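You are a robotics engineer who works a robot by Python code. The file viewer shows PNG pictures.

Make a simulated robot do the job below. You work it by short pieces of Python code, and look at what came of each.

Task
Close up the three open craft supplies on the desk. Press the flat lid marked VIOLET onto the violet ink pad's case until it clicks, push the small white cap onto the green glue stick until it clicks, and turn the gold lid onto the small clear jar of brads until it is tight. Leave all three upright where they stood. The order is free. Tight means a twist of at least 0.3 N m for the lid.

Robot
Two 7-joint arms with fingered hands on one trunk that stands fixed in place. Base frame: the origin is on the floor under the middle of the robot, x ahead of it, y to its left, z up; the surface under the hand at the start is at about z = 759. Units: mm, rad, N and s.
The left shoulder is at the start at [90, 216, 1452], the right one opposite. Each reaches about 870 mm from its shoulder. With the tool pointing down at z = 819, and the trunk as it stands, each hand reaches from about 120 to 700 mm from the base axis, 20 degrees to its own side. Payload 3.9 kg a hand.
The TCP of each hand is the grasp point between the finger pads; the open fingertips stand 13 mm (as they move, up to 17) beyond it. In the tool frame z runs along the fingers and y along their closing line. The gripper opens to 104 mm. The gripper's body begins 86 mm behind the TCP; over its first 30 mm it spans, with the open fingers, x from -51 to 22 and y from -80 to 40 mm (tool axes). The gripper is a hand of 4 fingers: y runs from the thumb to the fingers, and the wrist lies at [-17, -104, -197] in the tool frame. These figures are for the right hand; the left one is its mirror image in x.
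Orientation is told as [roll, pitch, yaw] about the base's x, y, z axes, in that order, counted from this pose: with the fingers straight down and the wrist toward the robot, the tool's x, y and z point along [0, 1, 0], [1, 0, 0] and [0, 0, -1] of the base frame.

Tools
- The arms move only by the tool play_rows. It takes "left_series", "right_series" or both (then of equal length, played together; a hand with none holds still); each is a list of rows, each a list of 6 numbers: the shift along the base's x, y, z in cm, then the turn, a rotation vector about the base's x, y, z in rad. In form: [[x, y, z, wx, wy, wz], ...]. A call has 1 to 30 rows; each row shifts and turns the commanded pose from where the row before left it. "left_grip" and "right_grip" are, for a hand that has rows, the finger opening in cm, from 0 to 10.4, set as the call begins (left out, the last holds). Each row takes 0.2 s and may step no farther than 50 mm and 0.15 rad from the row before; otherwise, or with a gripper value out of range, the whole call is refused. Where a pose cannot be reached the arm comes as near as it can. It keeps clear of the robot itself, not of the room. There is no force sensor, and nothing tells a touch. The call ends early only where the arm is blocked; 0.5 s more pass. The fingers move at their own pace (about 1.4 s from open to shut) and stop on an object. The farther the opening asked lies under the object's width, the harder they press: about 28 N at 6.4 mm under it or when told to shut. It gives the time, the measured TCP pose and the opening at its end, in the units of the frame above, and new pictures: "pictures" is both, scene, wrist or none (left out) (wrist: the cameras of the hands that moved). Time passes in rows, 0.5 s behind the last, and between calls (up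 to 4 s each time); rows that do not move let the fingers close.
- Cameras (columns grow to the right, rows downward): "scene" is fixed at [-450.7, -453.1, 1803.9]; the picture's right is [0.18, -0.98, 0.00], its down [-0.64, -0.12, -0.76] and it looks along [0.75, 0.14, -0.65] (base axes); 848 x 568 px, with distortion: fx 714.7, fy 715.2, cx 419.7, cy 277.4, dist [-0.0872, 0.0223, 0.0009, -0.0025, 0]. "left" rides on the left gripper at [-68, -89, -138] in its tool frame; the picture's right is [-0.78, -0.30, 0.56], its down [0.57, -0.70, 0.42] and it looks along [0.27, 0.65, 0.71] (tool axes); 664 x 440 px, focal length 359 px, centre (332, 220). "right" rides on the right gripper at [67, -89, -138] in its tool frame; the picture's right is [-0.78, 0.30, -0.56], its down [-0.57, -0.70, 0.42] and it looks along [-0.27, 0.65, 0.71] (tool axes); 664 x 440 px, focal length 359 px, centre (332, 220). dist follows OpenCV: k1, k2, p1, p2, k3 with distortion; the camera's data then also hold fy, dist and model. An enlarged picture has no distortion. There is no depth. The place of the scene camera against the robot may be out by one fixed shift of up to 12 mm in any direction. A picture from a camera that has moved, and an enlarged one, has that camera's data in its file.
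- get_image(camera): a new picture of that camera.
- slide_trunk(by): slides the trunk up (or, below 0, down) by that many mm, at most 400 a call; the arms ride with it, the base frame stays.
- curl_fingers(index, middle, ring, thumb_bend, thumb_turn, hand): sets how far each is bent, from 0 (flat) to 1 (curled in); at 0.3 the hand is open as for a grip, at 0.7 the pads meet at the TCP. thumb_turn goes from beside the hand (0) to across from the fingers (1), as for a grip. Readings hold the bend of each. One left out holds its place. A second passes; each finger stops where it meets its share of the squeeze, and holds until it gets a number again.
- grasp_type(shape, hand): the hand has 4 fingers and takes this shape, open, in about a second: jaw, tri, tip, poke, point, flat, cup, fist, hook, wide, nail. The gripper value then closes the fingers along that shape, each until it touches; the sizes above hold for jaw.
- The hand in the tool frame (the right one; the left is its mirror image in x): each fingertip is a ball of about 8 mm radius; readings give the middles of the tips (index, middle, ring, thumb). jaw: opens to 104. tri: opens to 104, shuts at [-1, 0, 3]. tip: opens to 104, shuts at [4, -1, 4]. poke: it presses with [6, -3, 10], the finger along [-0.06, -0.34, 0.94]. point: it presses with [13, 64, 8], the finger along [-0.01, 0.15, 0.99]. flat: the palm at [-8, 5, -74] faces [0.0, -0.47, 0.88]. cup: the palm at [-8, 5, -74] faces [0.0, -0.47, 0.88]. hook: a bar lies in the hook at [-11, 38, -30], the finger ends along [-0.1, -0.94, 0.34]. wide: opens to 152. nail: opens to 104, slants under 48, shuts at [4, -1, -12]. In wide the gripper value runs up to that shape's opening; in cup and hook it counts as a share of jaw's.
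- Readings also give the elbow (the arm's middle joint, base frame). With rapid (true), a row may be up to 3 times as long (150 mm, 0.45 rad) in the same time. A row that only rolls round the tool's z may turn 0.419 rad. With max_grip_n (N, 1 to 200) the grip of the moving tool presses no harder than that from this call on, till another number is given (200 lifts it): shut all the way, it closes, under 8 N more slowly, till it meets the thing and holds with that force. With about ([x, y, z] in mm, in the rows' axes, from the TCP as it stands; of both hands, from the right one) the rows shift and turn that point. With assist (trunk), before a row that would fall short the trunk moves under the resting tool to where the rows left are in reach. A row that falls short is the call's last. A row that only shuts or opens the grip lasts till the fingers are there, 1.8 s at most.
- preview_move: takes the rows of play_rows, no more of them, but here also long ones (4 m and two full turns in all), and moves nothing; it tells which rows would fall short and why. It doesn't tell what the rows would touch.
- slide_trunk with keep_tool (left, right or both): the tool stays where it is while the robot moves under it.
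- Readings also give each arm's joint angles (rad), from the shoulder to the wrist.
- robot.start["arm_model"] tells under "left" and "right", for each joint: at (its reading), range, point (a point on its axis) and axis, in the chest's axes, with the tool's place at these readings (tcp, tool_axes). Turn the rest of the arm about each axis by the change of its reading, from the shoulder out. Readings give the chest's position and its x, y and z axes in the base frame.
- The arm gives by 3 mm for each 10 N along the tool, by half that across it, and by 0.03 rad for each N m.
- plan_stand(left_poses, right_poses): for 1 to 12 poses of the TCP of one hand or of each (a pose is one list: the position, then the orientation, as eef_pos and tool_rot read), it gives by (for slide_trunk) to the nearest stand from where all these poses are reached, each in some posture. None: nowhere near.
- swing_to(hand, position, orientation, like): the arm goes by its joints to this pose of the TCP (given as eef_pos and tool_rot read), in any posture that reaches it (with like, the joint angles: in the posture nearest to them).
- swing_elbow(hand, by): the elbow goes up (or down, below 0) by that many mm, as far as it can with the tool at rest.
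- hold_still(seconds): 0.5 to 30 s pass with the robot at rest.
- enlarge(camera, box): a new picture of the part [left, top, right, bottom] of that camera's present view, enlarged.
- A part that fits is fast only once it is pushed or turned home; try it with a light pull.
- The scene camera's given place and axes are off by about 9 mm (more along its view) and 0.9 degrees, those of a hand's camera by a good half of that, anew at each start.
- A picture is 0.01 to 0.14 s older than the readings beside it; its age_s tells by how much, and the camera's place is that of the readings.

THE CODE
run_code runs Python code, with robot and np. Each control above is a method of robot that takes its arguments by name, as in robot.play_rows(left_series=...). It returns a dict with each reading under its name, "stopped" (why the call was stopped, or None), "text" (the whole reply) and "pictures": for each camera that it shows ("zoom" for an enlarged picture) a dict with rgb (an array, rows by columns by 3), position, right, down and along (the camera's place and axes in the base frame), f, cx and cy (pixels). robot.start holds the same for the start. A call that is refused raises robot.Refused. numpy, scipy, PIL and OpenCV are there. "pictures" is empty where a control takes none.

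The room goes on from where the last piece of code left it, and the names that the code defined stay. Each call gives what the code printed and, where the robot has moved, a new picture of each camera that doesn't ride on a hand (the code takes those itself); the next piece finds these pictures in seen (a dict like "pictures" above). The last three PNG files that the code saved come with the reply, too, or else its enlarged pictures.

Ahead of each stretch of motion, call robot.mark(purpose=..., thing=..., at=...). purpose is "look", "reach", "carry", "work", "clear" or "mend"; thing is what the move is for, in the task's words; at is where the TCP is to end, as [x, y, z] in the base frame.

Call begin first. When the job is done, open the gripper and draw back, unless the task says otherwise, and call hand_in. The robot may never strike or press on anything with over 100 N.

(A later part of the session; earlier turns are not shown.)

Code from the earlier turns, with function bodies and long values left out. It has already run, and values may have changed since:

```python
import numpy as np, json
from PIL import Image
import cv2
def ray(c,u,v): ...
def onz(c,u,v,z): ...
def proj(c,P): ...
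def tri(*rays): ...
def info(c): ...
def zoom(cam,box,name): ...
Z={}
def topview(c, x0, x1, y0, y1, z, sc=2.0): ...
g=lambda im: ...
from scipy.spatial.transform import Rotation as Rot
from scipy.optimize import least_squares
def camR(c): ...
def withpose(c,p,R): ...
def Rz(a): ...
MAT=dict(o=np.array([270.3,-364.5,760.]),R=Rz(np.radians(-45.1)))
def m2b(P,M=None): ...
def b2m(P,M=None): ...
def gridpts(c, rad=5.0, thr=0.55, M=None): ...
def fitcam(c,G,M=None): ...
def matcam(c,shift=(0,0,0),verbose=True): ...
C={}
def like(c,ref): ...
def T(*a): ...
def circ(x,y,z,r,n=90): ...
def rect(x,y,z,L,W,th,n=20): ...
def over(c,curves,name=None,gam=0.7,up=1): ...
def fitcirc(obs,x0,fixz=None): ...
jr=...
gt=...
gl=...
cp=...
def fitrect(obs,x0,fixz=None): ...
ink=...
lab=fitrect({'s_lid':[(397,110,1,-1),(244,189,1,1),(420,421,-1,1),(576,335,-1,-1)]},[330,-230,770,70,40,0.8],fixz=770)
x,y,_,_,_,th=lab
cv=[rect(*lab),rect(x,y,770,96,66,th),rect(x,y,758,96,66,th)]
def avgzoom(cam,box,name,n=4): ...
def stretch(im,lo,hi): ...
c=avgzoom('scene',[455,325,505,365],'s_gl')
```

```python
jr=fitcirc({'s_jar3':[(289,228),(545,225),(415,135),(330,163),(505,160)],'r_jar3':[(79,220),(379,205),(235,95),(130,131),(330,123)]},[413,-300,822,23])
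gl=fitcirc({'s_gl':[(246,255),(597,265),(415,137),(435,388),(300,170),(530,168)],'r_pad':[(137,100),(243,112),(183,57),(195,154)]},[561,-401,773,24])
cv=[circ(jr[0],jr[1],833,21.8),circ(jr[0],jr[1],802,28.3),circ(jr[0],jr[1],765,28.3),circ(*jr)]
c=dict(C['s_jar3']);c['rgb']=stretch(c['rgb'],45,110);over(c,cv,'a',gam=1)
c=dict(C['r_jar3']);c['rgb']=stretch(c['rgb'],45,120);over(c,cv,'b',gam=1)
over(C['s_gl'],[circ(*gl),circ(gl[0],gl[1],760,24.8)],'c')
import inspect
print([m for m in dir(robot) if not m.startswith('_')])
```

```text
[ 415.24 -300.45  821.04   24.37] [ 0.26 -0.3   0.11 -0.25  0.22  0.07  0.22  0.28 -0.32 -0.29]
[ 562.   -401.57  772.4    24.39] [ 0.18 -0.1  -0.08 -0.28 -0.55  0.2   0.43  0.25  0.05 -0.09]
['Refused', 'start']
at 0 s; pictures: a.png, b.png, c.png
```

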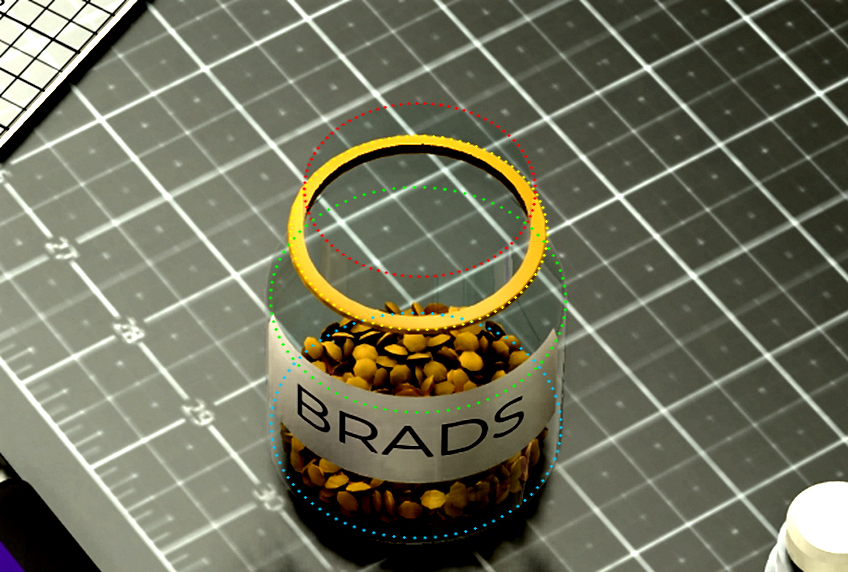

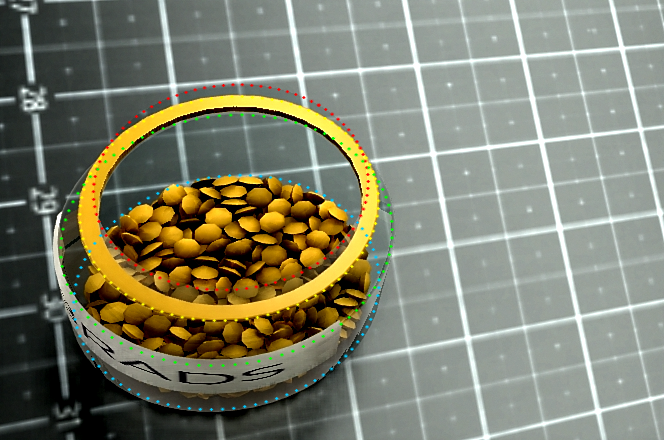

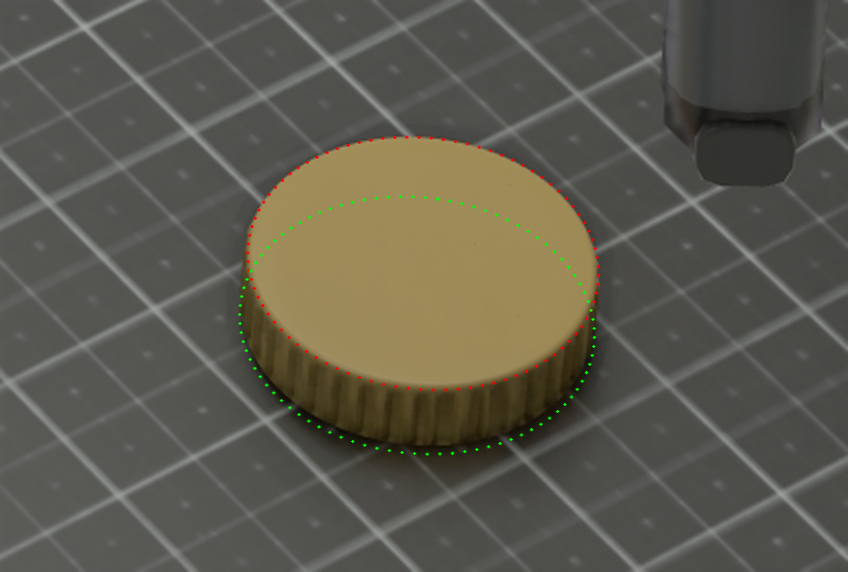

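```python
R0=np.array([[0,1,0],[1,0,0],[0,0,-1.]]).T  # columns tool x,y,z
def rpy2R(rpy): return Rot.from_euler('xyz',rpy).as_matrix()@R0
def R2rpy(R): return Rot.from_matrix(R@R0.T).as_euler('xyz')
d=np.radians
def sideR(az,tilt):
    # left hand, index up; tool z heading az, tilted down by tilt
    zt=np.array([np.cos(az)*np.cos(tilt),np.sin(az)*np.cos(tilt),-np.sin(tilt)])
    yt=np.array([-np.sin(az),np.cos(az),0]); xt=np.cross(yt,zt); return np.stack([xt,yt,zt],1)
print(sideR(d(-90),d(25)).round(2))
RP=[[302,-366,780,0,0,0],[347,-390,845,0,0,0],[330,-239,772,0,0,d(-45)],[551,-567,782,0,0,d(-85)],[562,-401,774,0,0,d(0)],[562,-401,774,0,0,d(45)],[415,-300,835,0,0,d(90)],[415,-300,835,0,0,d(-60)]]
for p in RP:
    print(np.round(p,2),robot.plan_stand(right_poses=[p])['text'])
for az in (-60,-75,-90,-105):
  for t in (15,30):
    p=[415,-300,795,*R2rpy(sideR(d(az),d(t)))]
    print(az,t,robot.plan_stand(left_poses=[[float(v) for v in p]])['text'])
```

```text
[[-0.    1.    0.  ]
 [ 0.42  0.   -0.91]
 [-0.91  0.   -0.42]]
[ 302 -366  780    0    0    0] by: 0.0
[ 347 -390  845    0    0    0] by: 0.0
[ 330.   -239.    772.      0.      0.     -0.79] by: 0.0
[ 551.   -567.    782.      0.      0.     -1.48] by: -400.0
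[ 562. -401.  774.    0.    0.    0.] by: -200.0
[ 562.   -401.    774.      0.      0.      0.79] by: -400.0
[ 415.   -300.    835.      0.      0.      1.57] by: -100.0
[ 415.   -300.    835.      0.      0.     -1.05] by: 0.0
-60 15 by: -500.0
-60 30 by: -400.0
-75 15 by: -300.0
-75 30 by: -400.0
-90 15 by: -300.0
-90 30 by: -400.0
-105 15 by: -300.0
-105 30 by: -300.0
at 0 s; pictures: scene
```

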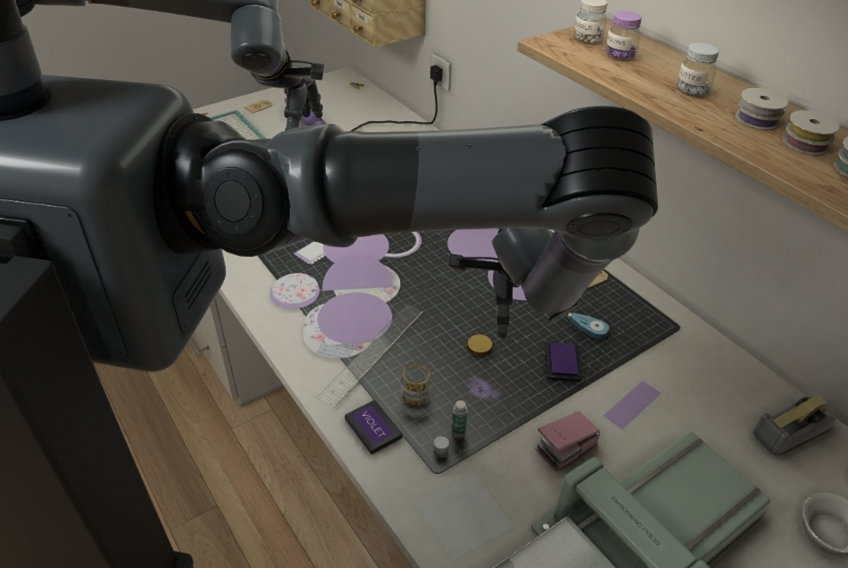

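```python
AM=robot.start['arm_model']
def fk(h,q,cz):
    m=AM[h]; R=np.eye(3); t=np.zeros(3); pts=[]
    for i in range(7):
        a=np.array(m['axis'][i]); a=a/np.linalg.norm(a); p=np.array(m['point'][i])
        pts.append(R@p+t+[0.7,0,cz])
        Ri=Rot.from_rotvec(a*(q[i]-m['at'][i])).as_matrix()
        t=R@(p-Ri@p)+t; R=R@Ri
    return R@np.array(m['tcp'])+t+[0.7,0,cz], R@np.array(m['tool_axes']).T, np.array(pts)
def ik(h,p,R,cz,q0,w=1.0):
    rg=np.array(AM[h]['range']); q0=np.clip(q0,rg[:,0]+.031,rg[:,1]-.031)
    def f(q):
        P,Q,_=fk(h,q,cz); return np.r_[P-p,300*Rot.from_matrix(Q@R.T).as_rotvec(),w*(q-q0)]
    s=least_squares(f,q0,bounds=(rg[:,0]+.03,rg[:,1]-.03)); return s.x,np.linalg.norm(s.fun[:6])
qR=np.array(robot.start['right_joint angles']); qL=np.array(robot.start['left_joint angles'])
np.set_printoptions(suppress=True,linewidth=160,precision=3)
for drop in (200,250,300,350,400):
    print('drop',drop); q=qR.copy()
    for p in RP+[[551,-567,782,0,0,d(5)],[551,-567,830,0,0,d(-85)],[562,-401,774,0,0,d(90)]]:
        q1,e=ik('right',np.array(p[:3]),rpy2R(p[3:]),1430-drop,qR); 
        print('  ',p[:3],round(np.degrees(p[5])),q1.round(2),round(e,1),fk('right',q1,1430-drop)[2][3].round())
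    for az,t in((-75,20),(-90,20),(-105,20),(-90,30)):
        q1,e=ik('left',np.array([415,-300,795]),sideR(d(az),d(t)),1430-drop,np.array([1.0,0.3,-1.0,1.0,-1,0.3,-0.5]))
        print('   L',az,t,q1.round(2),round(e,1),fk('left',q1,1430-drop)[2][3].round())
```

```text
drop 200
   [302, -366, 780] 0 [-0.65  1.7  -0.59  2.12 -0.71 -0.45  2.19] 0.0 [  39. -511. 1254.]
   [347, -390, 845] 0 [-0.4   2.07 -0.72  2.16 -0.82 -0.35  2.64] 0.0 [  98. -489. 1343.]
   [330, -239, 772] -45 [-0.23  0.91 -0.93  2.24 -0.32 -1.54  1.91] 0.0 [  26. -437. 1038.]
   [551, -567, 782] -85 [ 0.37  0.94 -0.62  1.22  0.41 -1.33  1.83] 0.0 [ 189. -438. 1072.]
   [562, -401, 774] 0 [ 0.53  1.34 -1.25  1.63  0.46 -0.39  1.2 ] 0.0 [ 176. -488. 1165.]
   [562, -401, 774] 45 [ 0.47  1.14 -0.93  1.02 -0.89  0.73  1.72] 0.0 [ 191. -466. 1118.]
   [415, -300, 835] 90 [ 0.25  1.4  -0.78  1.62 -1.02  1.01  1.43] 0.0 [ 133. -501. 1171.]
   [415, -300, 835] -60 [ 0.05  1.05 -0.79  2.25  0.13 -1.73  2.03] 0.0 [ 103. -462. 1068.]
   [551, -567, 782] 5 [ 0.18  1.09 -0.34  1.23  1.35 -0.66 -0.3 ] 0.1 [ 138. -472. 1096.]
   [551, -567, 830] -85 [ 0.37  1.04 -0.59  1.36  0.48 -1.42  1.82] 0.0 [ 182. -457. 1094.]
   [562, -401, 774] 90 [ 0.81  0.81 -1.18  0.31 -0.84  1.41  0.91] 0.1 [ 286. -386. 1105.]
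   L -75 20 [ 0.11 -0.18 -1.    0.96 -1.82 -0.41 -2.97] 0.1 [116. 146. 953.]
   L -90 20 [ 0.76  0.05 -1.72  1.01 -1.18 -0.57 -2.63] 0.0 [ 270.  186. 1014.]
   L -105 20 [ 0.85  0.08 -1.57  0.93 -2.01 -0.29 -1.9 ] 0.0 [ 293.  188. 1035.]
   L -90 30 [ 0.06 -0.19 -0.7   1.2  -2.83  0.23 -2.35] 0.0 [109. 150. 951.]
drop 250
   [302, -366, 780] 0 [-0.52  2.06 -0.72  2.24 -0.86 -0.5   2.61] 0.0 [  97. -491. 1287.]
   [347, -390, 845] 0 [-1.12  1.29  0.32  2.44  0.47 -0.59  0.84] 0.0 [ -71. -483. 1178.]
   [330, -239, 772] -45 [-0.19  1.   -0.92  2.4  -0.24 -1.66  1.91] 0.0 [  39. -453. 1006.]
   [551, -567, 782] -85 [ 0.37  1.05 -0.59  1.36  0.48 -1.43  1.82] 0.0 [ 182. -457. 1045.]
   [562, -401, 774] 0 [ 0.45  1.42 -1.06  1.77  0.64 -0.5   1.02] 0.0 [ 157. -498. 1133.]
   [562, -401, 774] 45 [ 0.47  1.25 -0.89  1.15 -0.93  0.76  1.84] 0.0 [ 181. -481. 1097.]
   [415, -300, 835] 90 [ 0.23  1.5  -0.7   1.71 -0.98  1.05  1.49] 0.0 [ 126. -507. 1149.]
   [415, -300, 835] -60 [ 0.1   1.15 -0.74  2.38  0.27 -1.81  2.06] 0.0 [ 116. -478. 1047.]
   [551, -567, 782] 5 [ 0.13  1.21 -0.31  1.37  1.37 -0.7  -0.2 ] 0.0 [ 125. -488. 1074.]
   [551, -567, 830] -85 [ 0.38  1.13 -0.56  1.47  0.56 -1.51  1.81] 0.0 [ 177. -471. 1067.]
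   [562, -401, 774] 90 [ 0.78  0.99 -1.06  0.6  -0.94  1.4   1.07] 0.0 [ 263. -425. 1081.]
   L -75 20 [-0.26 -0.37 -0.67  1.21 -2.4  -0.07 -2.96] 0.1 [ 33. 100. 919.]
   L -90 20 [ 0.15 -0.06 -0.82  1.32 -2.83  0.17 -2.04] 0.0 [132. 182. 899.]
   L -105 20 [ 0.7   0.17 -1.28  1.17 -2.28 -0.03 -1.9 ] 0.0 [273. 221. 964.]
   L -90 30 [-0.1  -0.29 -0.62  1.38 -2.83  0.38 -2.56] 0.1 [ 70. 125. 907.]
drop 300
   [302, -366, 780] 0 [-0.25  2.3  -0.95  2.36 -0.98 -0.46  2.86] 0.0 [ 106. -456. 1299.]
   [347, -390, 845] 0 [ 0.48  2.37 -1.42  2.37 -0.84 -0.09  2.65] 0.0 [  31. -447. 1310.]
   [330, -239, 772] -45 [-0.42  0.65 -0.67  2.48 -0.43 -1.71  1.48] 0.0 [ -29. -379.  904.]
   [551, -567, 782] -85 [ 0.38  1.14 -0.56  1.48  0.56 -1.51  1.81] 0.0 [ 177. -471. 1018.]
   [562, -401, 774] 0 [ 0.38  1.49 -0.88  1.88  0.78 -0.6   0.91] 0.0 [ 143. -504. 1102.]
   [562, -401, 774] 45 [ 0.47  1.35 -0.83  1.25 -0.96  0.81  1.93] 0.0 [ 172. -491. 1073.]
   [415, -300, 835] 90 [ 0.21  1.59 -0.6   1.78 -0.92  1.1   1.54] 0.0 [ 119. -510. 1127.]
   [415, -300, 835] -60 [-0.86  2.52  0.39  2.48  0.98 -1.15  2.69] 0.0 [ 213. -405. 1297.]
   [551, -567, 782] 5 [ 0.09  1.29 -0.23  1.46  1.4  -0.76 -0.14] 0.0 [ 116. -498. 1048.]
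   [551, -567, 830] -85 [ 0.4   1.21 -0.52  1.55  0.63 -1.58  1.79] 0.0 [ 175. -481. 1040.]
   [562, -401, 774] 90 [ 0.78  1.1  -0.99  0.76 -0.97  1.43  1.17] 0.0 [ 251. -445. 1053.]
   L -75 20 [-0.35 -0.37 -0.67  1.45 -2.83  0.12 -2.59] 14.1 [ 11.  99. 874.]
   L -90 20 [ 0.07 -0.1  -0.76  1.48 -2.83  0.32 -2.13] 0.0 [112. 173. 847.]
   L -105 20 [ 0.68  0.22 -1.15  1.38 -2.56  0.16 -1.66] 0.0 [274. 236. 915.]
   L -90 30 [-0.21 -0.37 -0.6   1.51 -2.83  0.51 -2.7 ] 7.6 [ 45. 103. 867.]
drop 350
   [302, -366, 780] 0 [ 0.23  2.45 -1.3   2.46 -1.13 -0.26  2.97] 0.0 [  52. -430. 1284.]
   [347, -390, 845] 0 [ 0.65  2.54 -1.46  2.43 -0.76  0.06  2.59] 0.1 [  -8. -419. 1277.]
   [330, -239, 772] -45 [-1.12  2.54  0.54  2.48  0.79 -1.14  2.59] 72.3 [ 235. -410. 1213.]
   [551, -567, 782] -85 [ 0.4   1.22 -0.52  1.56  0.63 -1.59  1.79] 0.0 [ 175. -481.  991.]
   [562, -401, 774] 0 [-1.1   2.41  0.29  1.67 -0.14  0.01  2.42] 0.0 [ 203. -440. 1205.]
   [562, -401, 774] 45 [ 0.49  1.43 -0.78  1.32 -0.98  0.87  2.01] 0.0 [ 165. -498. 1046.]
   [415, -300, 835] 90 [-0.74  2.21  0.15  1.85 -0.25  0.92  1.17] 0.0 [ 145. -465. 1217.]
   [415, -300, 835] -60 [-1.12  2.23  0.81  2.48  1.03 -1.43  2.42] 9.1 [ 171. -460. 1202.]
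   [551, -567, 782] 5 [-1.12  2.54 -0.05  1.46  1.14  0.44  1.2 ] 8.8 [ 225. -423. 1207.]
   [551, -567, 830] -85 [-1.11  2.52  0.45  1.54  1.54 -0.97  2.06] 0.0 [ 229. -415. 1212.]
   [562, -401, 774] 90 [ 0.8   1.18 -0.94  0.86 -0.98  1.48  1.26] 0.0 [ 243. -457. 1024.]
   L -75 20 [-0.4  -0.37 -0.7   1.59 -2.83  0.22 -2.61] 28.5 [ -1.  97. 827.]
   L -90 20 [-0.03 -0.2  -0.7   1.61 -2.83  0.47 -2.28] 0.1 [ 85. 148. 800.]
   L -105 20 [ 0.75  0.27 -1.13  1.54 -2.66  0.3  -1.47] 0.0 [291. 246. 883.]
   L -90 30 [-0.2  -0.37 -0.61  1.62 -2.83  0.61 -2.66] 21.9 [ 48. 102. 817.]
drop 400
   [302, -366, 780] 0 [ 0.71  2.54 -1.58  2.48 -1.21  0.04  2.97] 16.7 [ -17. -422. 1220.]
   [347, -390, 845] 0 [ 1.04  2.54 -1.54  2.34 -1.13  0.44  2.97] 19.5 [ -45. -431. 1188.]
   [330, -239, 772] -45 [-1.12  2.54  0.82  2.48  1.1  -1.34  2.46] 88.6 [ 237. -404. 1168.]
   [551, -567, 782] -85 [-1.1   2.52  0.45  1.54  1.54 -0.97  2.06] 0.0 [ 229. -416. 1163.]
   [562, -401, 774] 0 [-0.81  2.44  0.06  1.74 -0.14  0.08  2.48] 0.0 [ 190. -427. 1191.]
   [562, -401, 774] 45 [ 0.51  1.5  -0.72  1.37 -0.98  0.94  2.08] 0.0 [ 160. -501. 1018.]
   [415, -300, 835] 90 [-0.46  2.13  0.03  1.87 -0.37  1.04  1.33] 0.0 [ 121. -474. 1165.]
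   [415, -300, 835] -60 [-1.12  2.15  1.    2.48  1.17 -1.54  2.29] 16.0 [ 152. -470. 1151.]
   [551, -567, 782] 5 [-1.12  2.26  0.22  1.31  0.21  0.46  1.86] 0.0 [ 168. -466. 1143.]
   [551, -567, 830] -85 [-0.97  2.46  0.43  1.57  1.56 -1.07  1.98] 0.0 [ 210. -421. 1179.]
   [562, -401, 774] 90 [ 0.83  1.24 -0.9   0.92 -0.99  1.54  1.33] 0.0 [ 239. -464.  993.]
   L -75 20 [-0.43 -0.37 -0.73  1.71 -2.83  0.31 -2.61] 44.6 [ -7.  96. 779.]
   L -90 20 [-0.2  -0.37 -0.66  1.7  -2.83  0.61 -2.52] 2.4 [ 47. 101. 767.]
   L -105 20 [ 0.87  0.32 -1.12  1.65 -2.68  0.41 -1.32] 0.0 [315. 252. 860.]
   L -90 30 [ 2.28 -0.04 -1.99  1.75 -2.83  0.85  0.6 ] 0.2 [ 294.   48. 1180.]
at 0 s; pictures: none, as the robot has not moved
```

```python
from scipy.spatial.transform import Slerp
from scipy.interpolate import PchipInterpolator
ST=dict(robot.start)
CMD={'right':[np.array([400.5,-446.0,1030.4]),rpy2R([0,0,0])],'left':[np.array([603.6,-59.6,1189.5]),rpy2R([0,0,0])]}
LOG=[]
def yawR(deg): return rpy2R([0,0,d(deg)])
def pose(h,r=None):
    r=r or ST; return np.array(r[h+'_eef_pos']),rpy2R(r[h+'_tool_rot'])
def mkrows(h,wps,n=None,v=38.,w=0.125,ease=True):
    # wps: list of (pos,R); smooth path through them
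    P=[CMD[h][0]]+[np.array(p,float) for p,_ in wps]; Rs=[CMD[h][1]]
    for _,R in wps: Rs.append(Rs[-1] if R is None else R)
    seg=[max(np.linalg.norm(P[i+1]-P[i])/v,Rot.from_matrix(Rs[i+1]@Rs[i].T).magnitude()/w,1e-3) for i in range(len(wps))]
    s=np.r_[0,np.cumsum(seg)]
    fp=PchipInterpolator(s,np.array(P)) if len(P)>2 else (lambda t:P[0]+np.outer(t/s[-1],P[1]-P[0]))
    fr=Slerp(s,Rot.from_matrix(np.array(Rs)))
    N=n or max(2,int(np.ceil(s[-1]+(1.5 if ease else 0))))
    while True:
        wt=np.ones(N)
        if ease and N>=4: wt[0]=.45; wt[-1]=.3; wt[-2]=.75
        t=np.r_[0,np.cumsum(wt)]/wt.sum()*s[-1]; t[-1]=s[-1]
        PP=fp(t); RR=fr(t)
        rows=np.c_[np.diff(PP,axis=0)/10,(RR[1:]*RR[:-1].inv()).as_rotvec()]
        if n or (np.linalg.norm(rows[:,:3],axis=1).max()<4.9 and np.linalg.norm(rows[:,3:],axis=1).max()<max(0.148,w*1.15)): break
        N+=1
    return rows
def show(r,hs=('right',)):
    print('t',r['time'],'stopped',r['stopped'])
    for h in hs:
        p,R=pose(h,r)
        print(h,'pos',p,'err',(p-CMD[h][0]).round(1),'rot err',Rot.from_matrix(R@CMD[h][1].T).as_rotvec().round(3),'gap',r[h+'_finger_gap'],'\n  tips',r[h+'_fingertips'],'\n  q',r[h+'_joint angles'],'elbow',r[h+'_elbow'],'chest z',r['chest position'][2])
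def play(right=None,left=None,quiet=False,**kw):
    global ST
    a={}
    if right is not None: a['right_series']=np.array(right,float).tolist()
    if left is not None: a['left_series']=np.array(left,float).tolist()
    r=robot.play_rows(**a,**kw)
    for h,rows in(('right',right),('left',left)):
        if rows is None: continue
        for row in np.array(rows,float):
            CMD[h][0]=CMD[h][0]+row[:3]*10; CMD[h][1]=Rot.from_rotvec(row[3:]).as_matrix()@CMD[h][1]
    ST=r; LOG.append({k:v for k,v in r.items() if k!='pictures'})
    if not quiet: show(r,[h for h,x in(('right',right),('left',left)) if x is not None])
    if r['stopped']: print(r['text'])
    return r
def prev(right=None,left=None):
    a={}
    if right is not None: a['right_series']=np.array(right,float).tolist()
    if left is not None: a['left_series']=np.array(left,float).tolist()
    print(robot.preview_move(**a)['text'])
rows=mkrows('right',[([302,-366,875],yawR(55)),([302,-366,780],None),([302,-366,875],None),([347,-390,875],None),([347,-390,835],None)])
print(len(rows)); prev(rows)
q=qR
for p,y in [([350,-405,950],27),([302,-366,875],55),([302,-366,780],55),([347,-390,875],55),([347,-390,835],55)]:
    q,e=ik('right',np.array(p),yawR(y),1430,q); print(q,round(e,1),fk('right',q,1430)[2][3].round())
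```

```text
18
every row is in reach
right fingertips at the last pose, as now bent (base frame): [[371.0, -335.0, 832.0], [391.0, -347.0, 831.0], [410.0, -362.0, 835.0], [313.0, -439.0, 834.0]]
[-0.522  1.414 -0.436  1.739 -0.714  0.187  1.677] 0.0 [  14. -504. 1380.]
[-0.381  1.196 -0.578  1.519 -0.845  0.503  1.247] 0.0 [  14. -484. 1315.]
[-0.224  0.902 -0.658  1.12  -0.834  0.581  1.032] 0.0 [  34. -438. 1238.]
[-0.222  1.171 -0.624  1.37  -0.842  0.598  1.274] 0.0 [  46. -482. 1302.]
[-0.163  1.05  -0.661  1.212 -0.843  0.622  1.189] 0.0 [  54. -465. 1270.]
at 0 s; pictures: scene
```

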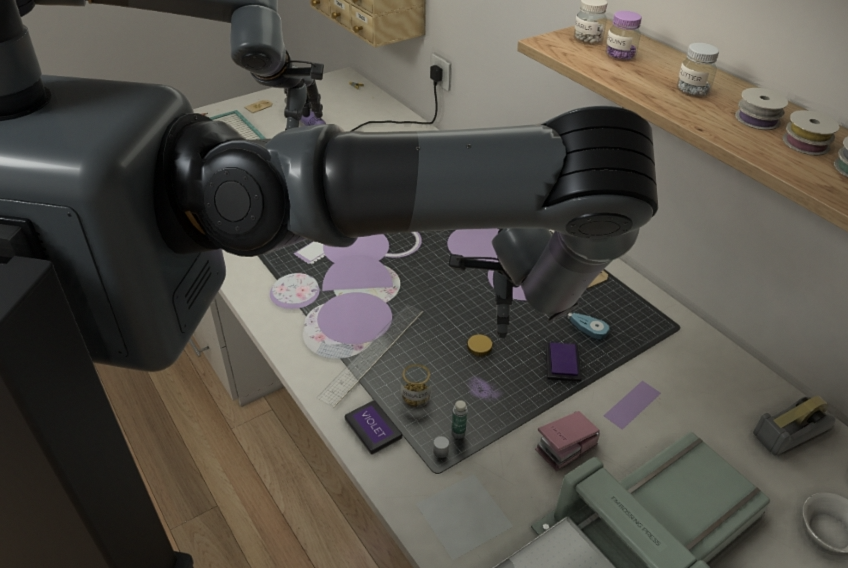

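```python
robot.mark(purpose='reach',thing='small white cap',at=[302,-366,782])
r=robot.grasp_type(shape='tri',hand='right'); ST=r; print(r['right_fingertips'])
r=play(mkrows('right',[([302,-366,868],yawR(57))]),right_grip=5.0,pictures='both')
VIEWS={'right':[(pose('right',robot.start),Z['r0'],C['r0'])],'left':[(pose('left',robot.start),Z['l0'],C['l0'])]}
Z['r1']=r['pictures']['right']; Image.fromarray(Z['r1']['rgb']).save('r1.png')
C['r1']=matcam(Z['r1'],shift=(1,0,3))
```

```text
[[11.8, 59.9, 2.7], [-11.1, 59.3, 4.2], [-30.2, -6.7, -50.8], [0.4, -60.0, 0.6]]
t 3.3 stopped None
right pos [ 301.3 -367.4  866.3] err [-0.7 -1.4 -1.7] rot err [ 0.003 -0.002  0.004] gap 49.6 
  tips [[10.0, 33.4, 3.4], [-10.7, 32.4, 3.5], [-30.7, -7.3, -54.1], [-0.3, -33.4, 3.5]] 
  q [-0.389, 1.119, -0.501, 1.464, -0.969, 0.588, 1.269] elbow [4.6, -477.0, 1297.0] chest z 1429.1
21 med err 0.06 dp [ 3.9 -1.2  1.6] drot deg [-0.27  0.08 -0.34]
at 3 s; pictures: scene, r1.png
```

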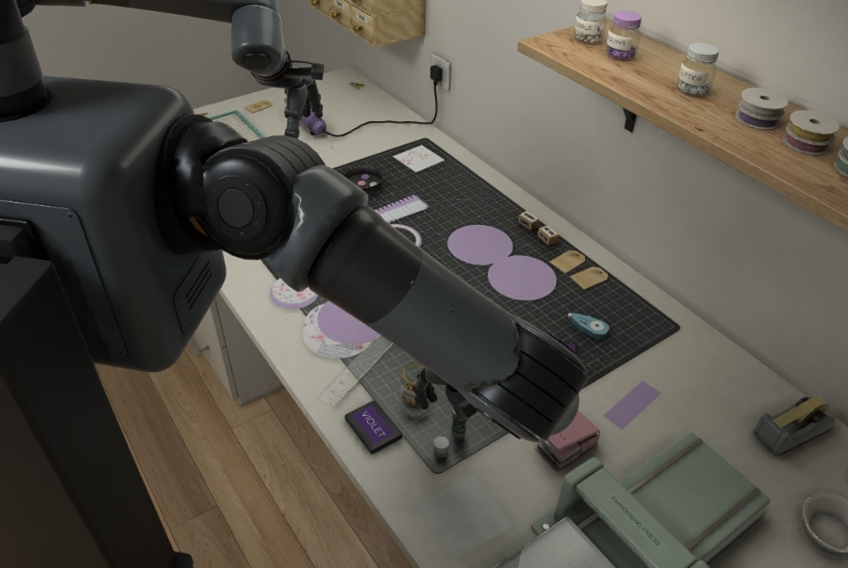

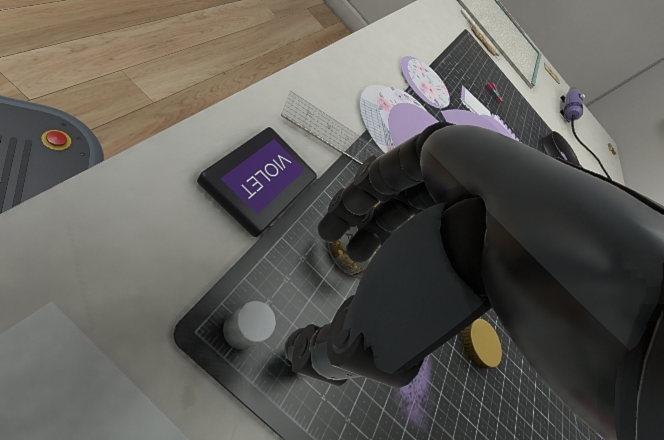

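```python
VIEWS['right'].append((pose('right'),Z['r1'],C['r1']))
def mount0(h):
    (p,R),z,_=VIEWS[h][0]; return R.T@(z['position']-p), R.T@camR(z)
for (p,R),z,_ in VIEWS['right']: print(R.T@(z['position']-p))
CAL={}
def calib(verbose=True,zprior=(759,2.0)):
    hs=['right','left']; nv=[len(VIEWS[h]) for h in hs]
    def unpack(x):
        M=dict(o=MAT['o']+x[:3],R=Rz(x[3])@MAT['R']); return M,{h:x[4+6*i:10+6*i] for i,h in enumerate(hs)}
    def f(x):
        M,dm=unpack(x); out=[[(M['o'][2]-zprior[0])/zprior[1]]]; k=16
        for h in hs:
            out+= [dm[h][:3]/3.0,dm[h][3:]/0.005]
            for (p,R),z,c in VIEWS[h]:
                e=x[k:k+6]; k+=6
                out+=[e[:3]/0.35,e[3:]/0.0012]
                E=Rot.from_rotvec(e[3:]).as_matrix()
                pc=p+e[:3]+E@(z['position']-p+R@dm[h][:3]); Rc=E@R@Rot.from_rotvec(dm[h][3:]).as_matrix()@R.T@camR(z)
                G=c['G']; out.append((proj(withpose(z,pc,Rc),m2b(np.c_[G[:,:2],np.zeros(len(G))],M))-G[:,2:4]).ravel()/0.12)
        return np.concatenate(out)
    n=16+6*sum(nv); xs=np.r_[1,1,1,.002,np.tile([1,1,1,.002,.002,.002],2+sum(nv))]
    s=least_squares(f,np.zeros(n),x_scale=xs)
    sd=np.sqrt(np.diag(np.linalg.inv(s.jac.T@s.jac)))
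    M,dm=unpack(s.x); CAL.update(M=M,dm=dm)
    if verbose:
        print('mat',s.x[:4],'+-',sd[:4]); print('right',dm['right'],'+-',sd[4:10]); print('left',dm['left'],'+-',sd[10:16]); print('view noise\n',s.x[16:].reshape(-1,6)*[1,1,1,1e3,1e3,1e3])
def true(P): return m2b(b2m(P),CAL['M'])   # measuring frame -> base frame
def meas(P): return m2b(b2m(P,CAL['M']))
def handcam(h,z,r=None):
    # calibrated hand camera, in the measuring frame
    p,R=pose(h,r); dm=CAL['dm'][h]
    pc=z['position']+R@dm[:3]; Rc=R@Rot.from_rotvec(dm[3:]).as_matrix()@R.T@camR(z)
    return withpose(z,meas(pc),MAT['R']@CAL['M']['R'].T@Rc)
calib()
print('cap',true([301.7,-365.6,786.5]),'glue',true([347.3,-389.6,839]))
rows=mkrows('right',[([302,-366,780],yawR(82)),([302,-366,875],None),([347,-390,875],None),([347,-390,835],None)])
prev(rows)
zs=zoom('scene',[400,360,500,470],'s_h1'); C['s_h1']=like(zs,C['s_mat'])
p,R=pose('right'); tips=np.array(ST['right_fingertips'])@R.T+p
def ball(c,P,r=8):
    a=np.linspace(0,2*np.pi,30); v=P-c['position']; v/=np.linalg.norm(v); e1=np.cross(v,[0,0,1]);e1/=np.linalg.norm(e1);e2=np.cross(v,e1)
    return P+r*(np.outer(np.cos(a),e1)+np.outer(np.sin(a),e2))
over(C['s_h1'],[ball(C['s_h1'],meas(t)) for t in tips],'a',gam=0.5)
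zs=zoom('right',[200,180,440,400],'r_h1'); C['r_h1']=like(zs,C['r1'])
over(C['r_h1'],[ball(C['r_h1'],meas(t)) for t in tips]+[circ(*cp)],'b',gam=0.5,up=1.5);
```

```text
[  66.963  -88.8   -136.667]
[  66.004  -87.723 -138.364]
mat [-4.251 -1.969 -2.579  0.002] +- [0.637 0.536 1.461 0.003]
right [-1.566 -2.916 -0.223  0.005 -0.001  0.004] +- [0.544 0.645 1.477 0.001 0.001 0.003]
left [ 2.118  1.437 -3.331  0.004 -0.004 -0.003] +- [1.016 1.339 1.495 0.001 0.001 0.003]
view noise
 [[-0.021 -0.009  0.693  0.077  0.496 -0.106]
 [ 0.001 -0.02  -0.69   0.162 -0.185 -0.052]
 [ 0.02   0.029  0.045 -0.328  0.319  0.157]]
cap [ 297.451 -367.504  783.921] glue [ 343.1   -391.411  836.421]
every row is in reach
right fingertips at the last pose, as now bent (base frame): [[342.0, -356.0, 831.0], [363.0, -360.0, 831.0], [376.0, -401.0, 889.0], [343.0, -423.0, 832.0]]
at 3 s; pictures: scene, a.png, r_h1.png, b.png
```

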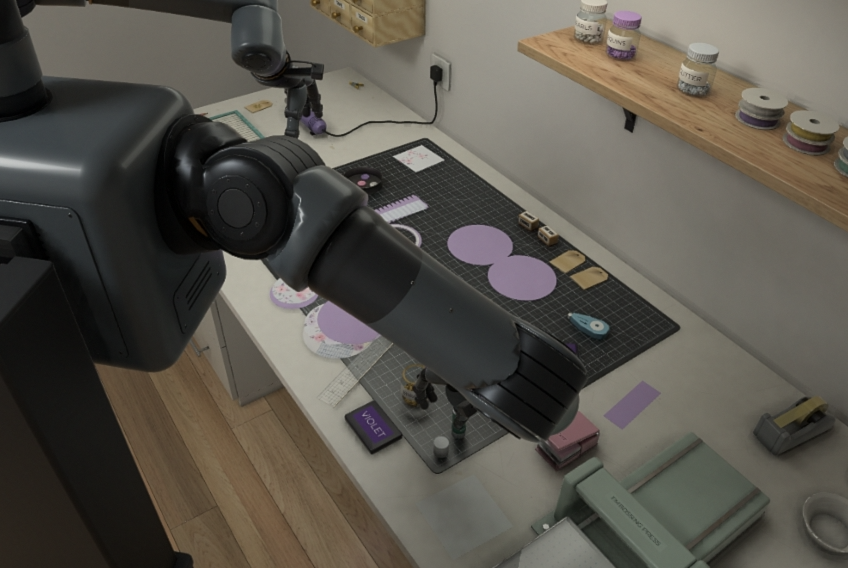

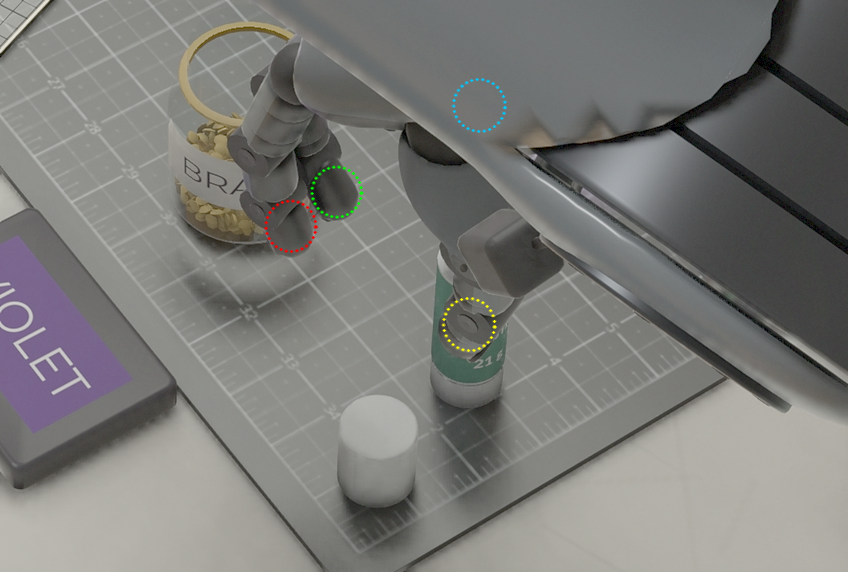

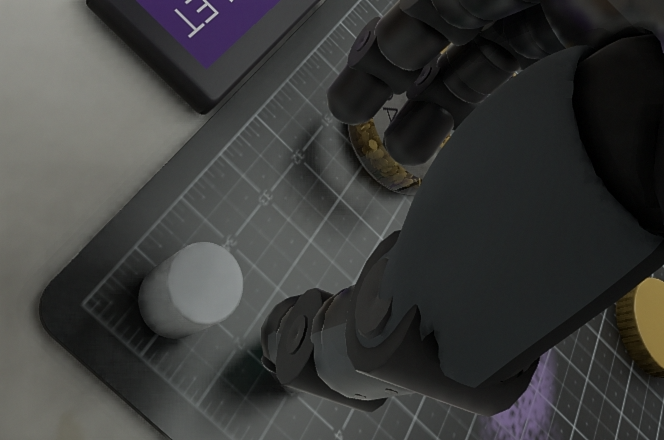

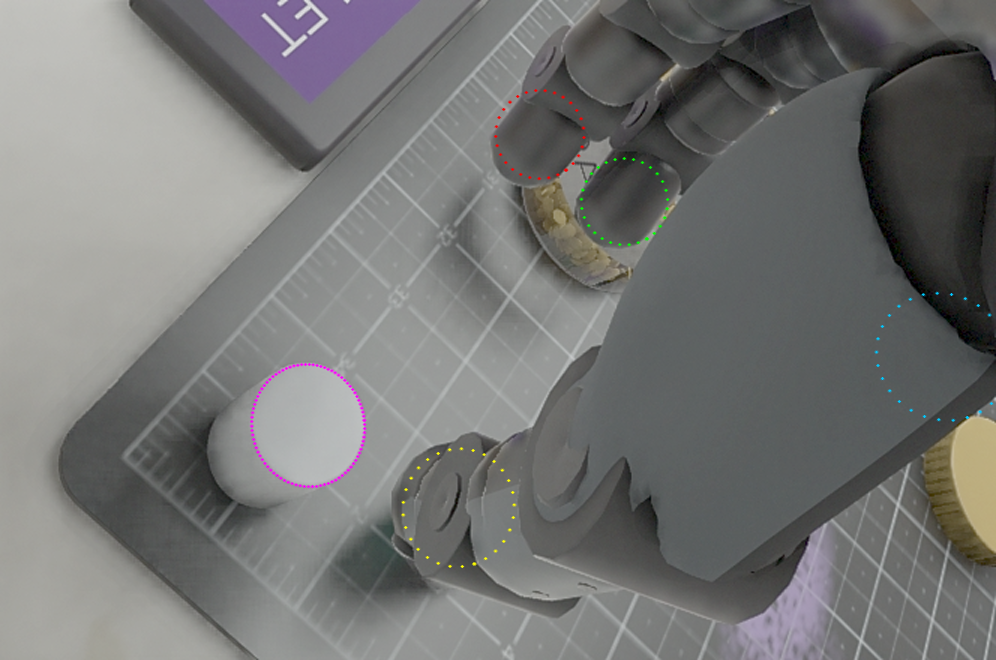

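```python
ST=robot.grasp_type(shape='jaw',hand='right')
Rg=yawR(82); capT=true([301.7,-365.6,786.5])
tgt=capT-Rg@np.array([-1.3,0.8,0])+[0.3,0.7,0]; tgt[2]=778.5
robot.mark(purpose='reach',thing='small white cap',at=tgt.round().tolist())
r=play(mkrows('right',[([tgt[0],tgt[1],820],Rg),(tgt,None)],v=22),right_grip=4.6,pictures='wrist')
def addview(h,name,r=None,cal=True):
    z=(r or ST)['pictures'].get(h) if (r or ST).get('pictures') else None
    if z is None: z=robot.get_image(camera=h)['pictures'][h]
    Z[name]=z; c=matcam(handcam(h,z)); C[name]=c
    VIEWS[h].append((pose(h),z,c))
    p,R=pose(h); print('cam in tool',R.T@(z['position']-p))
    if cal: calib()
    return c
def tipsB(h):
    p,R=pose(h); return np.array(ST[h+'_fingertips'])@R.T+p
Z['r2']=r['pictures']['right']; c=handcam('right',Z['r2'])
over(c,[ball(c,meas(t)) for t in tipsB('right')]+[circ(*cp),circ(*gt)],'a',gam=0.6,up=1.6)
zs=zoom('scene',[400,380,500,480],'s_h2'); C['s_h2']=like(zs,C['s_mat'])
over(C['s_h2'],[ball(C['s_h2'],meas(t)) for t in tipsB('right')]+[circ(*cp)],'b',gam=0.5);
```

```text
t 6.1 stopped None
right pos [ 295.8 -367.5  777. ] err [-0.6 -0.1 -1.5] rot err [-0.001  0.001  0.004] gap 45.5 
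  tips [[9.5, 30.9, 3.3], [-11.1, 30.2, 3.5], [-32.3, 30.9, 0.3], [-0.4, -30.6, 4.0]] 
  q [-0.073, 0.883, -0.695, 0.955, -1.052, 0.902, 0.834] elbow [72.2, -434.8, 1227.3] chest z 1429.1
at 6 s; pictures: scene, a.png, s_h2.png, b.png
```

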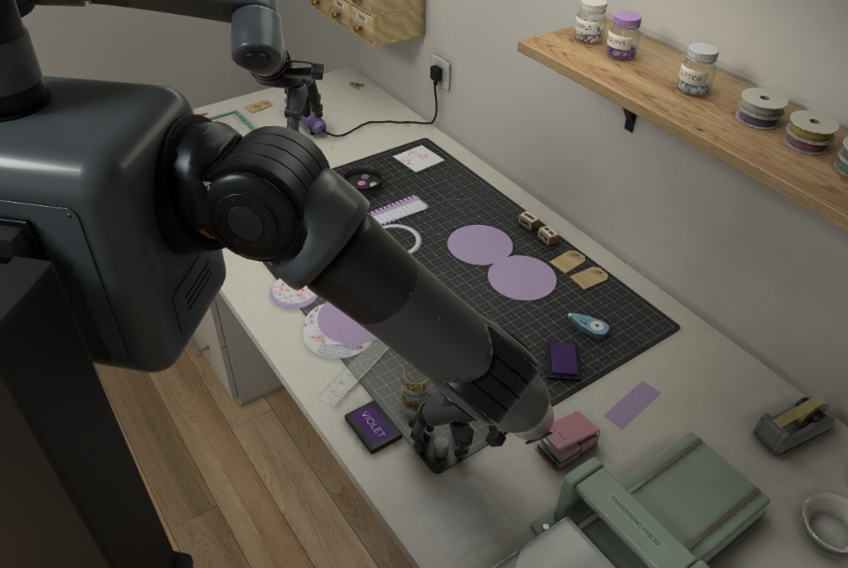

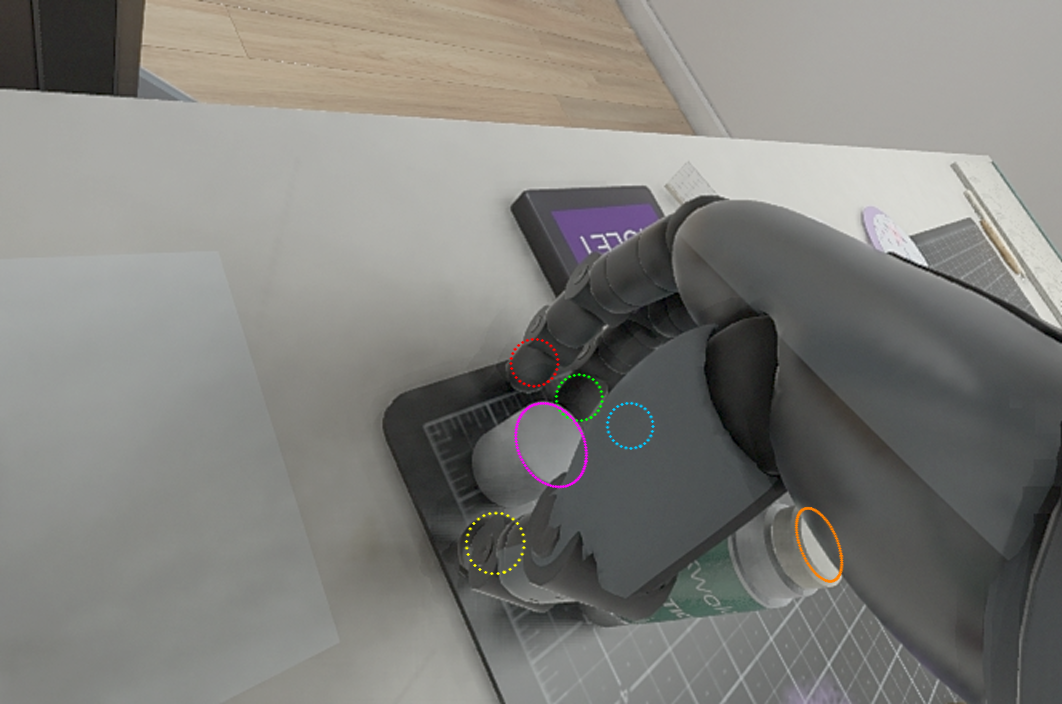

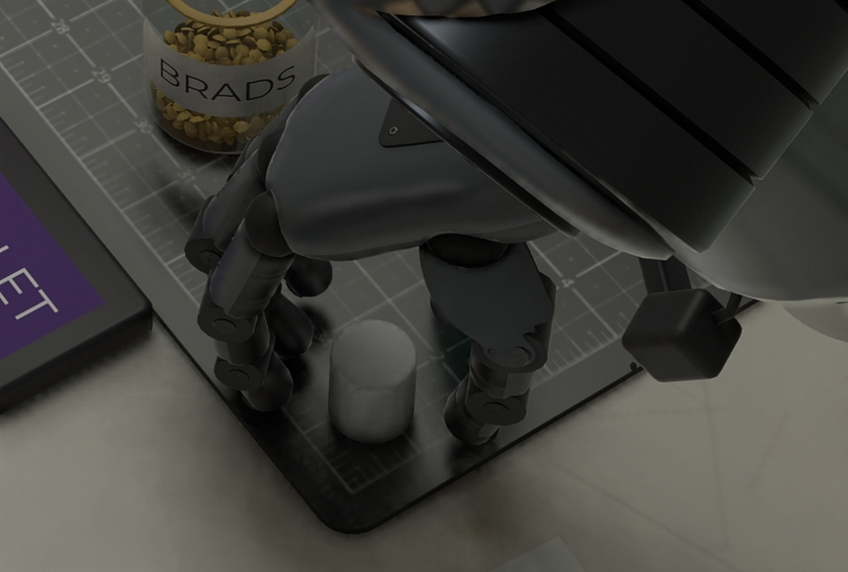

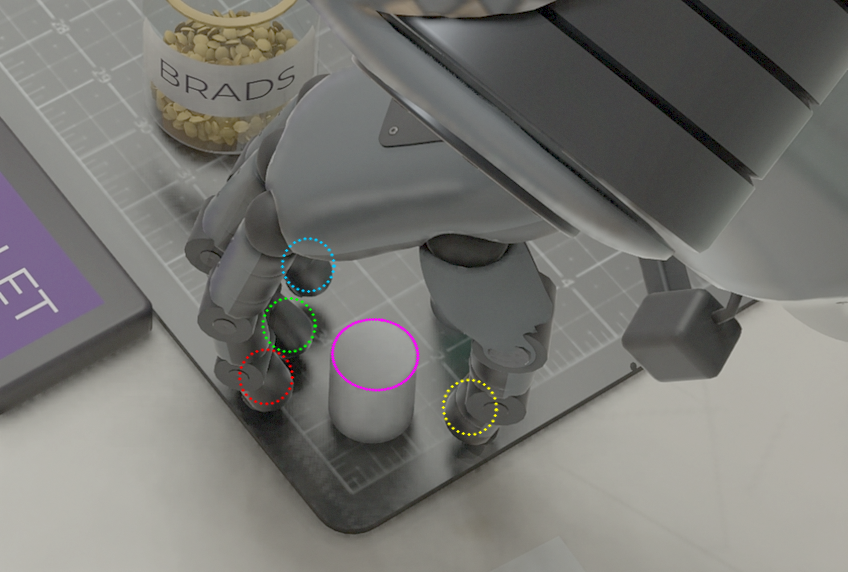

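```python
r=play([[0,0,0,0,0,0]],right_grip=0.0,max_grip_n=22,pictures='wrist')
c=handcam('right',zoom('right',[260,220,410,360],'r3')); C['r3']=c
over(c,[ball(c,meas(t)) for t in tipsB('right')]+[circ(*cp),circ(cp[0],cp[1],760,cp[3])],'a',gam=0.6,up=1.6)
zs=zoom('scene',[415,420,475,475],'s_h3'); C['s_h3']=like(zs,C['s_mat'])
over(C['s_h3'],[ball(C['s_h3'],meas(t)) for t in tipsB('right')]+[circ(*cp),circ(cp[0],cp[1],760,cp[3])],'b',gam=0.5);
```

```text
t 8.0 stopped None
right pos [ 295.7 -367.7  777.2] err [-0.7 -0.3 -1.3] rot err [-0.001 -0.001  0.001] gap 18.3 
  tips [[8.1, 15.7, 3.9], [-11.1, 15.9, 3.8], [-30.4, 10.2, 0.5], [-1.2, -18.6, 1.6]] 
  q [-0.073, 0.885, -0.695, 0.956, -1.054, 0.902, 0.836] elbow [72.2, -434.8, 1227.3] chest z 1429.1
at 8 s; pictures: scene, a.png, s_h3.png, b.png
```

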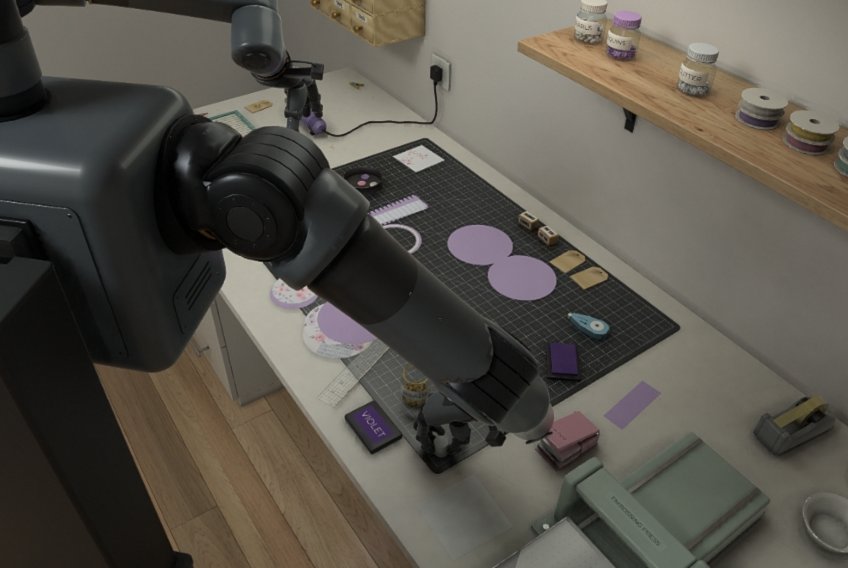

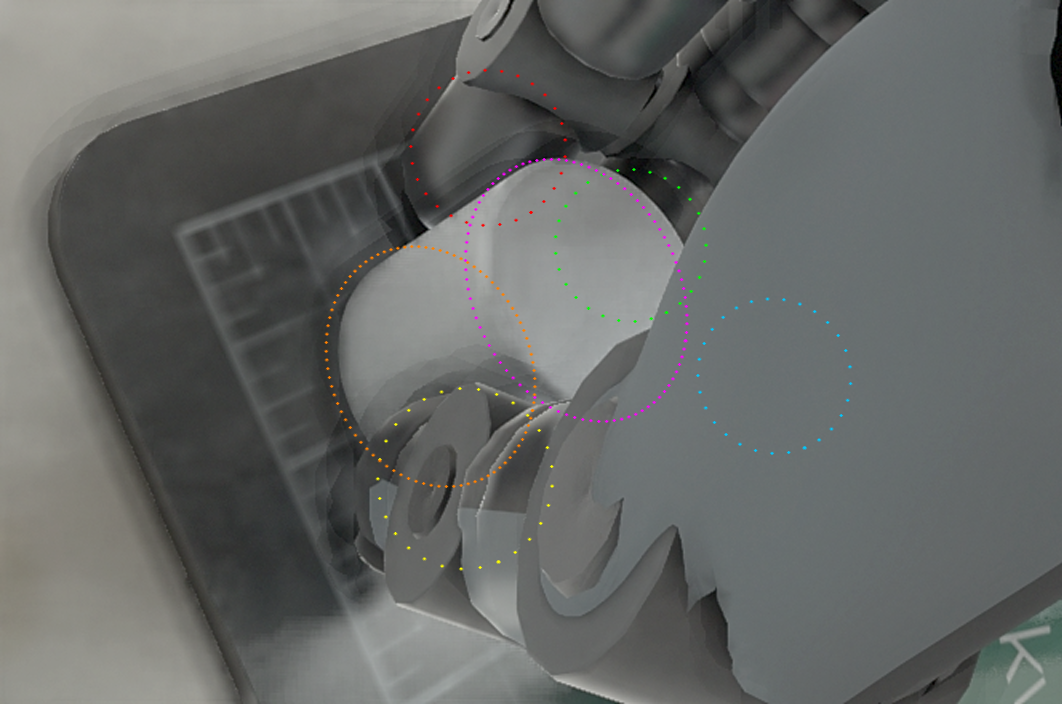

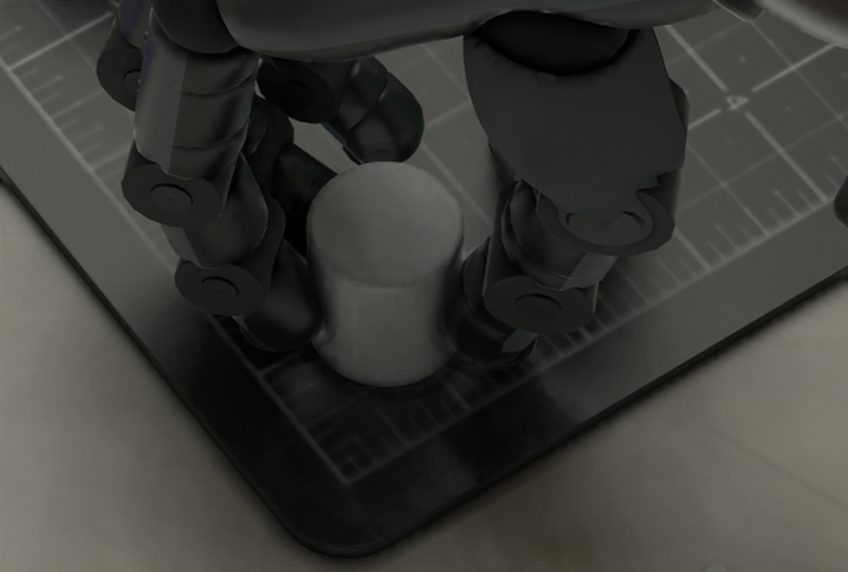

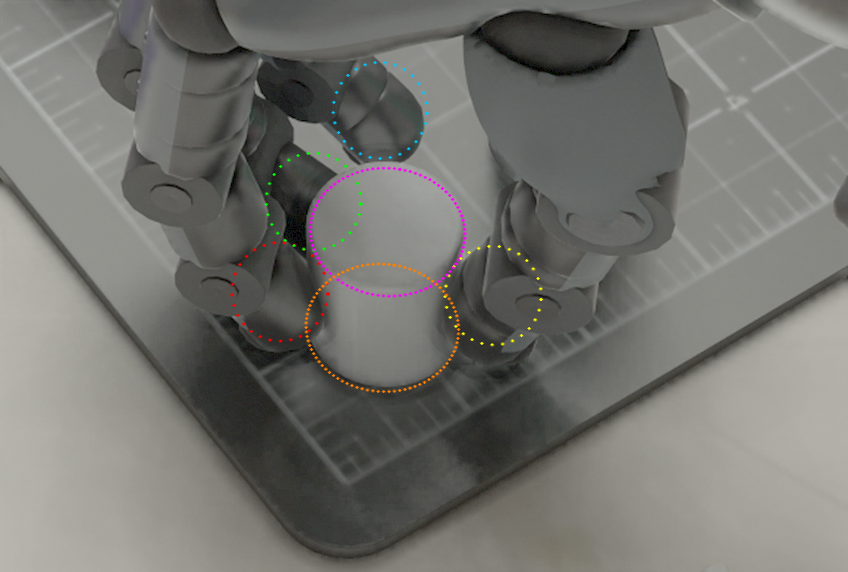

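```python
P0=CMD['right'][0].copy(); GRASP_CAP=(P0.copy(),pose('right'))
dxy=(true([347.3,-389.6,760])-true([302.5,-365.5,760]))
tg=P0+dxy+[0,0,86]
robot.mark(purpose='carry',thing='small white cap',at=tg.round().tolist())
r=play(mkrows('right',[(P0+[0,0,60],None),(P0+0.25*dxy+[0,0,92],None),(P0+0.8*dxy+[0,0,95],None),(tg,None)],v=24),pictures='wrist')
Z['r4']=r['pictures']['right']; Image.fromarray(Z['r4']['rgb']).save('r4.png')
c=handcam('right',avgzoom('right',[220,220,400,400],'r4z')); C['r4z']=c
cv=[circ(*gt),circ(gt[0],gt[1],822,12.4),circ(gt[0],gt[1],846,12.8),circ(gt[0],gt[1],872.6,12.8)]
over(c,cv,'a',gam=0.6,up=1.6)
zs=avgzoom('scene',[430,365,490,425],'s_h4'); C['s_h4']=like(zs,C['s_mat'])
over(C['s_h4'],cv,'b',gam=0.5);
```

```text
t 10.1 stopped None
right pos [ 342.  -391.3  864.3] err [ 0.8  0.1 -0.2] rot err [-0.002  0.001  0.004] gap 18.3 
  tips [[8.1, 15.7, 3.9], [-11.1, 15.9, 3.8], [-30.4, 10.2, 0.5], [1.2, -18.0, 1.3]] 
  q [-0.058, 1.098, -0.653, 1.178, -1.037, 0.965, 1.021] elbow [77.9, -470.7, 1280.8] chest z 1427.9
at 10 s; pictures: scene, r4.png, a.png, b.png
```

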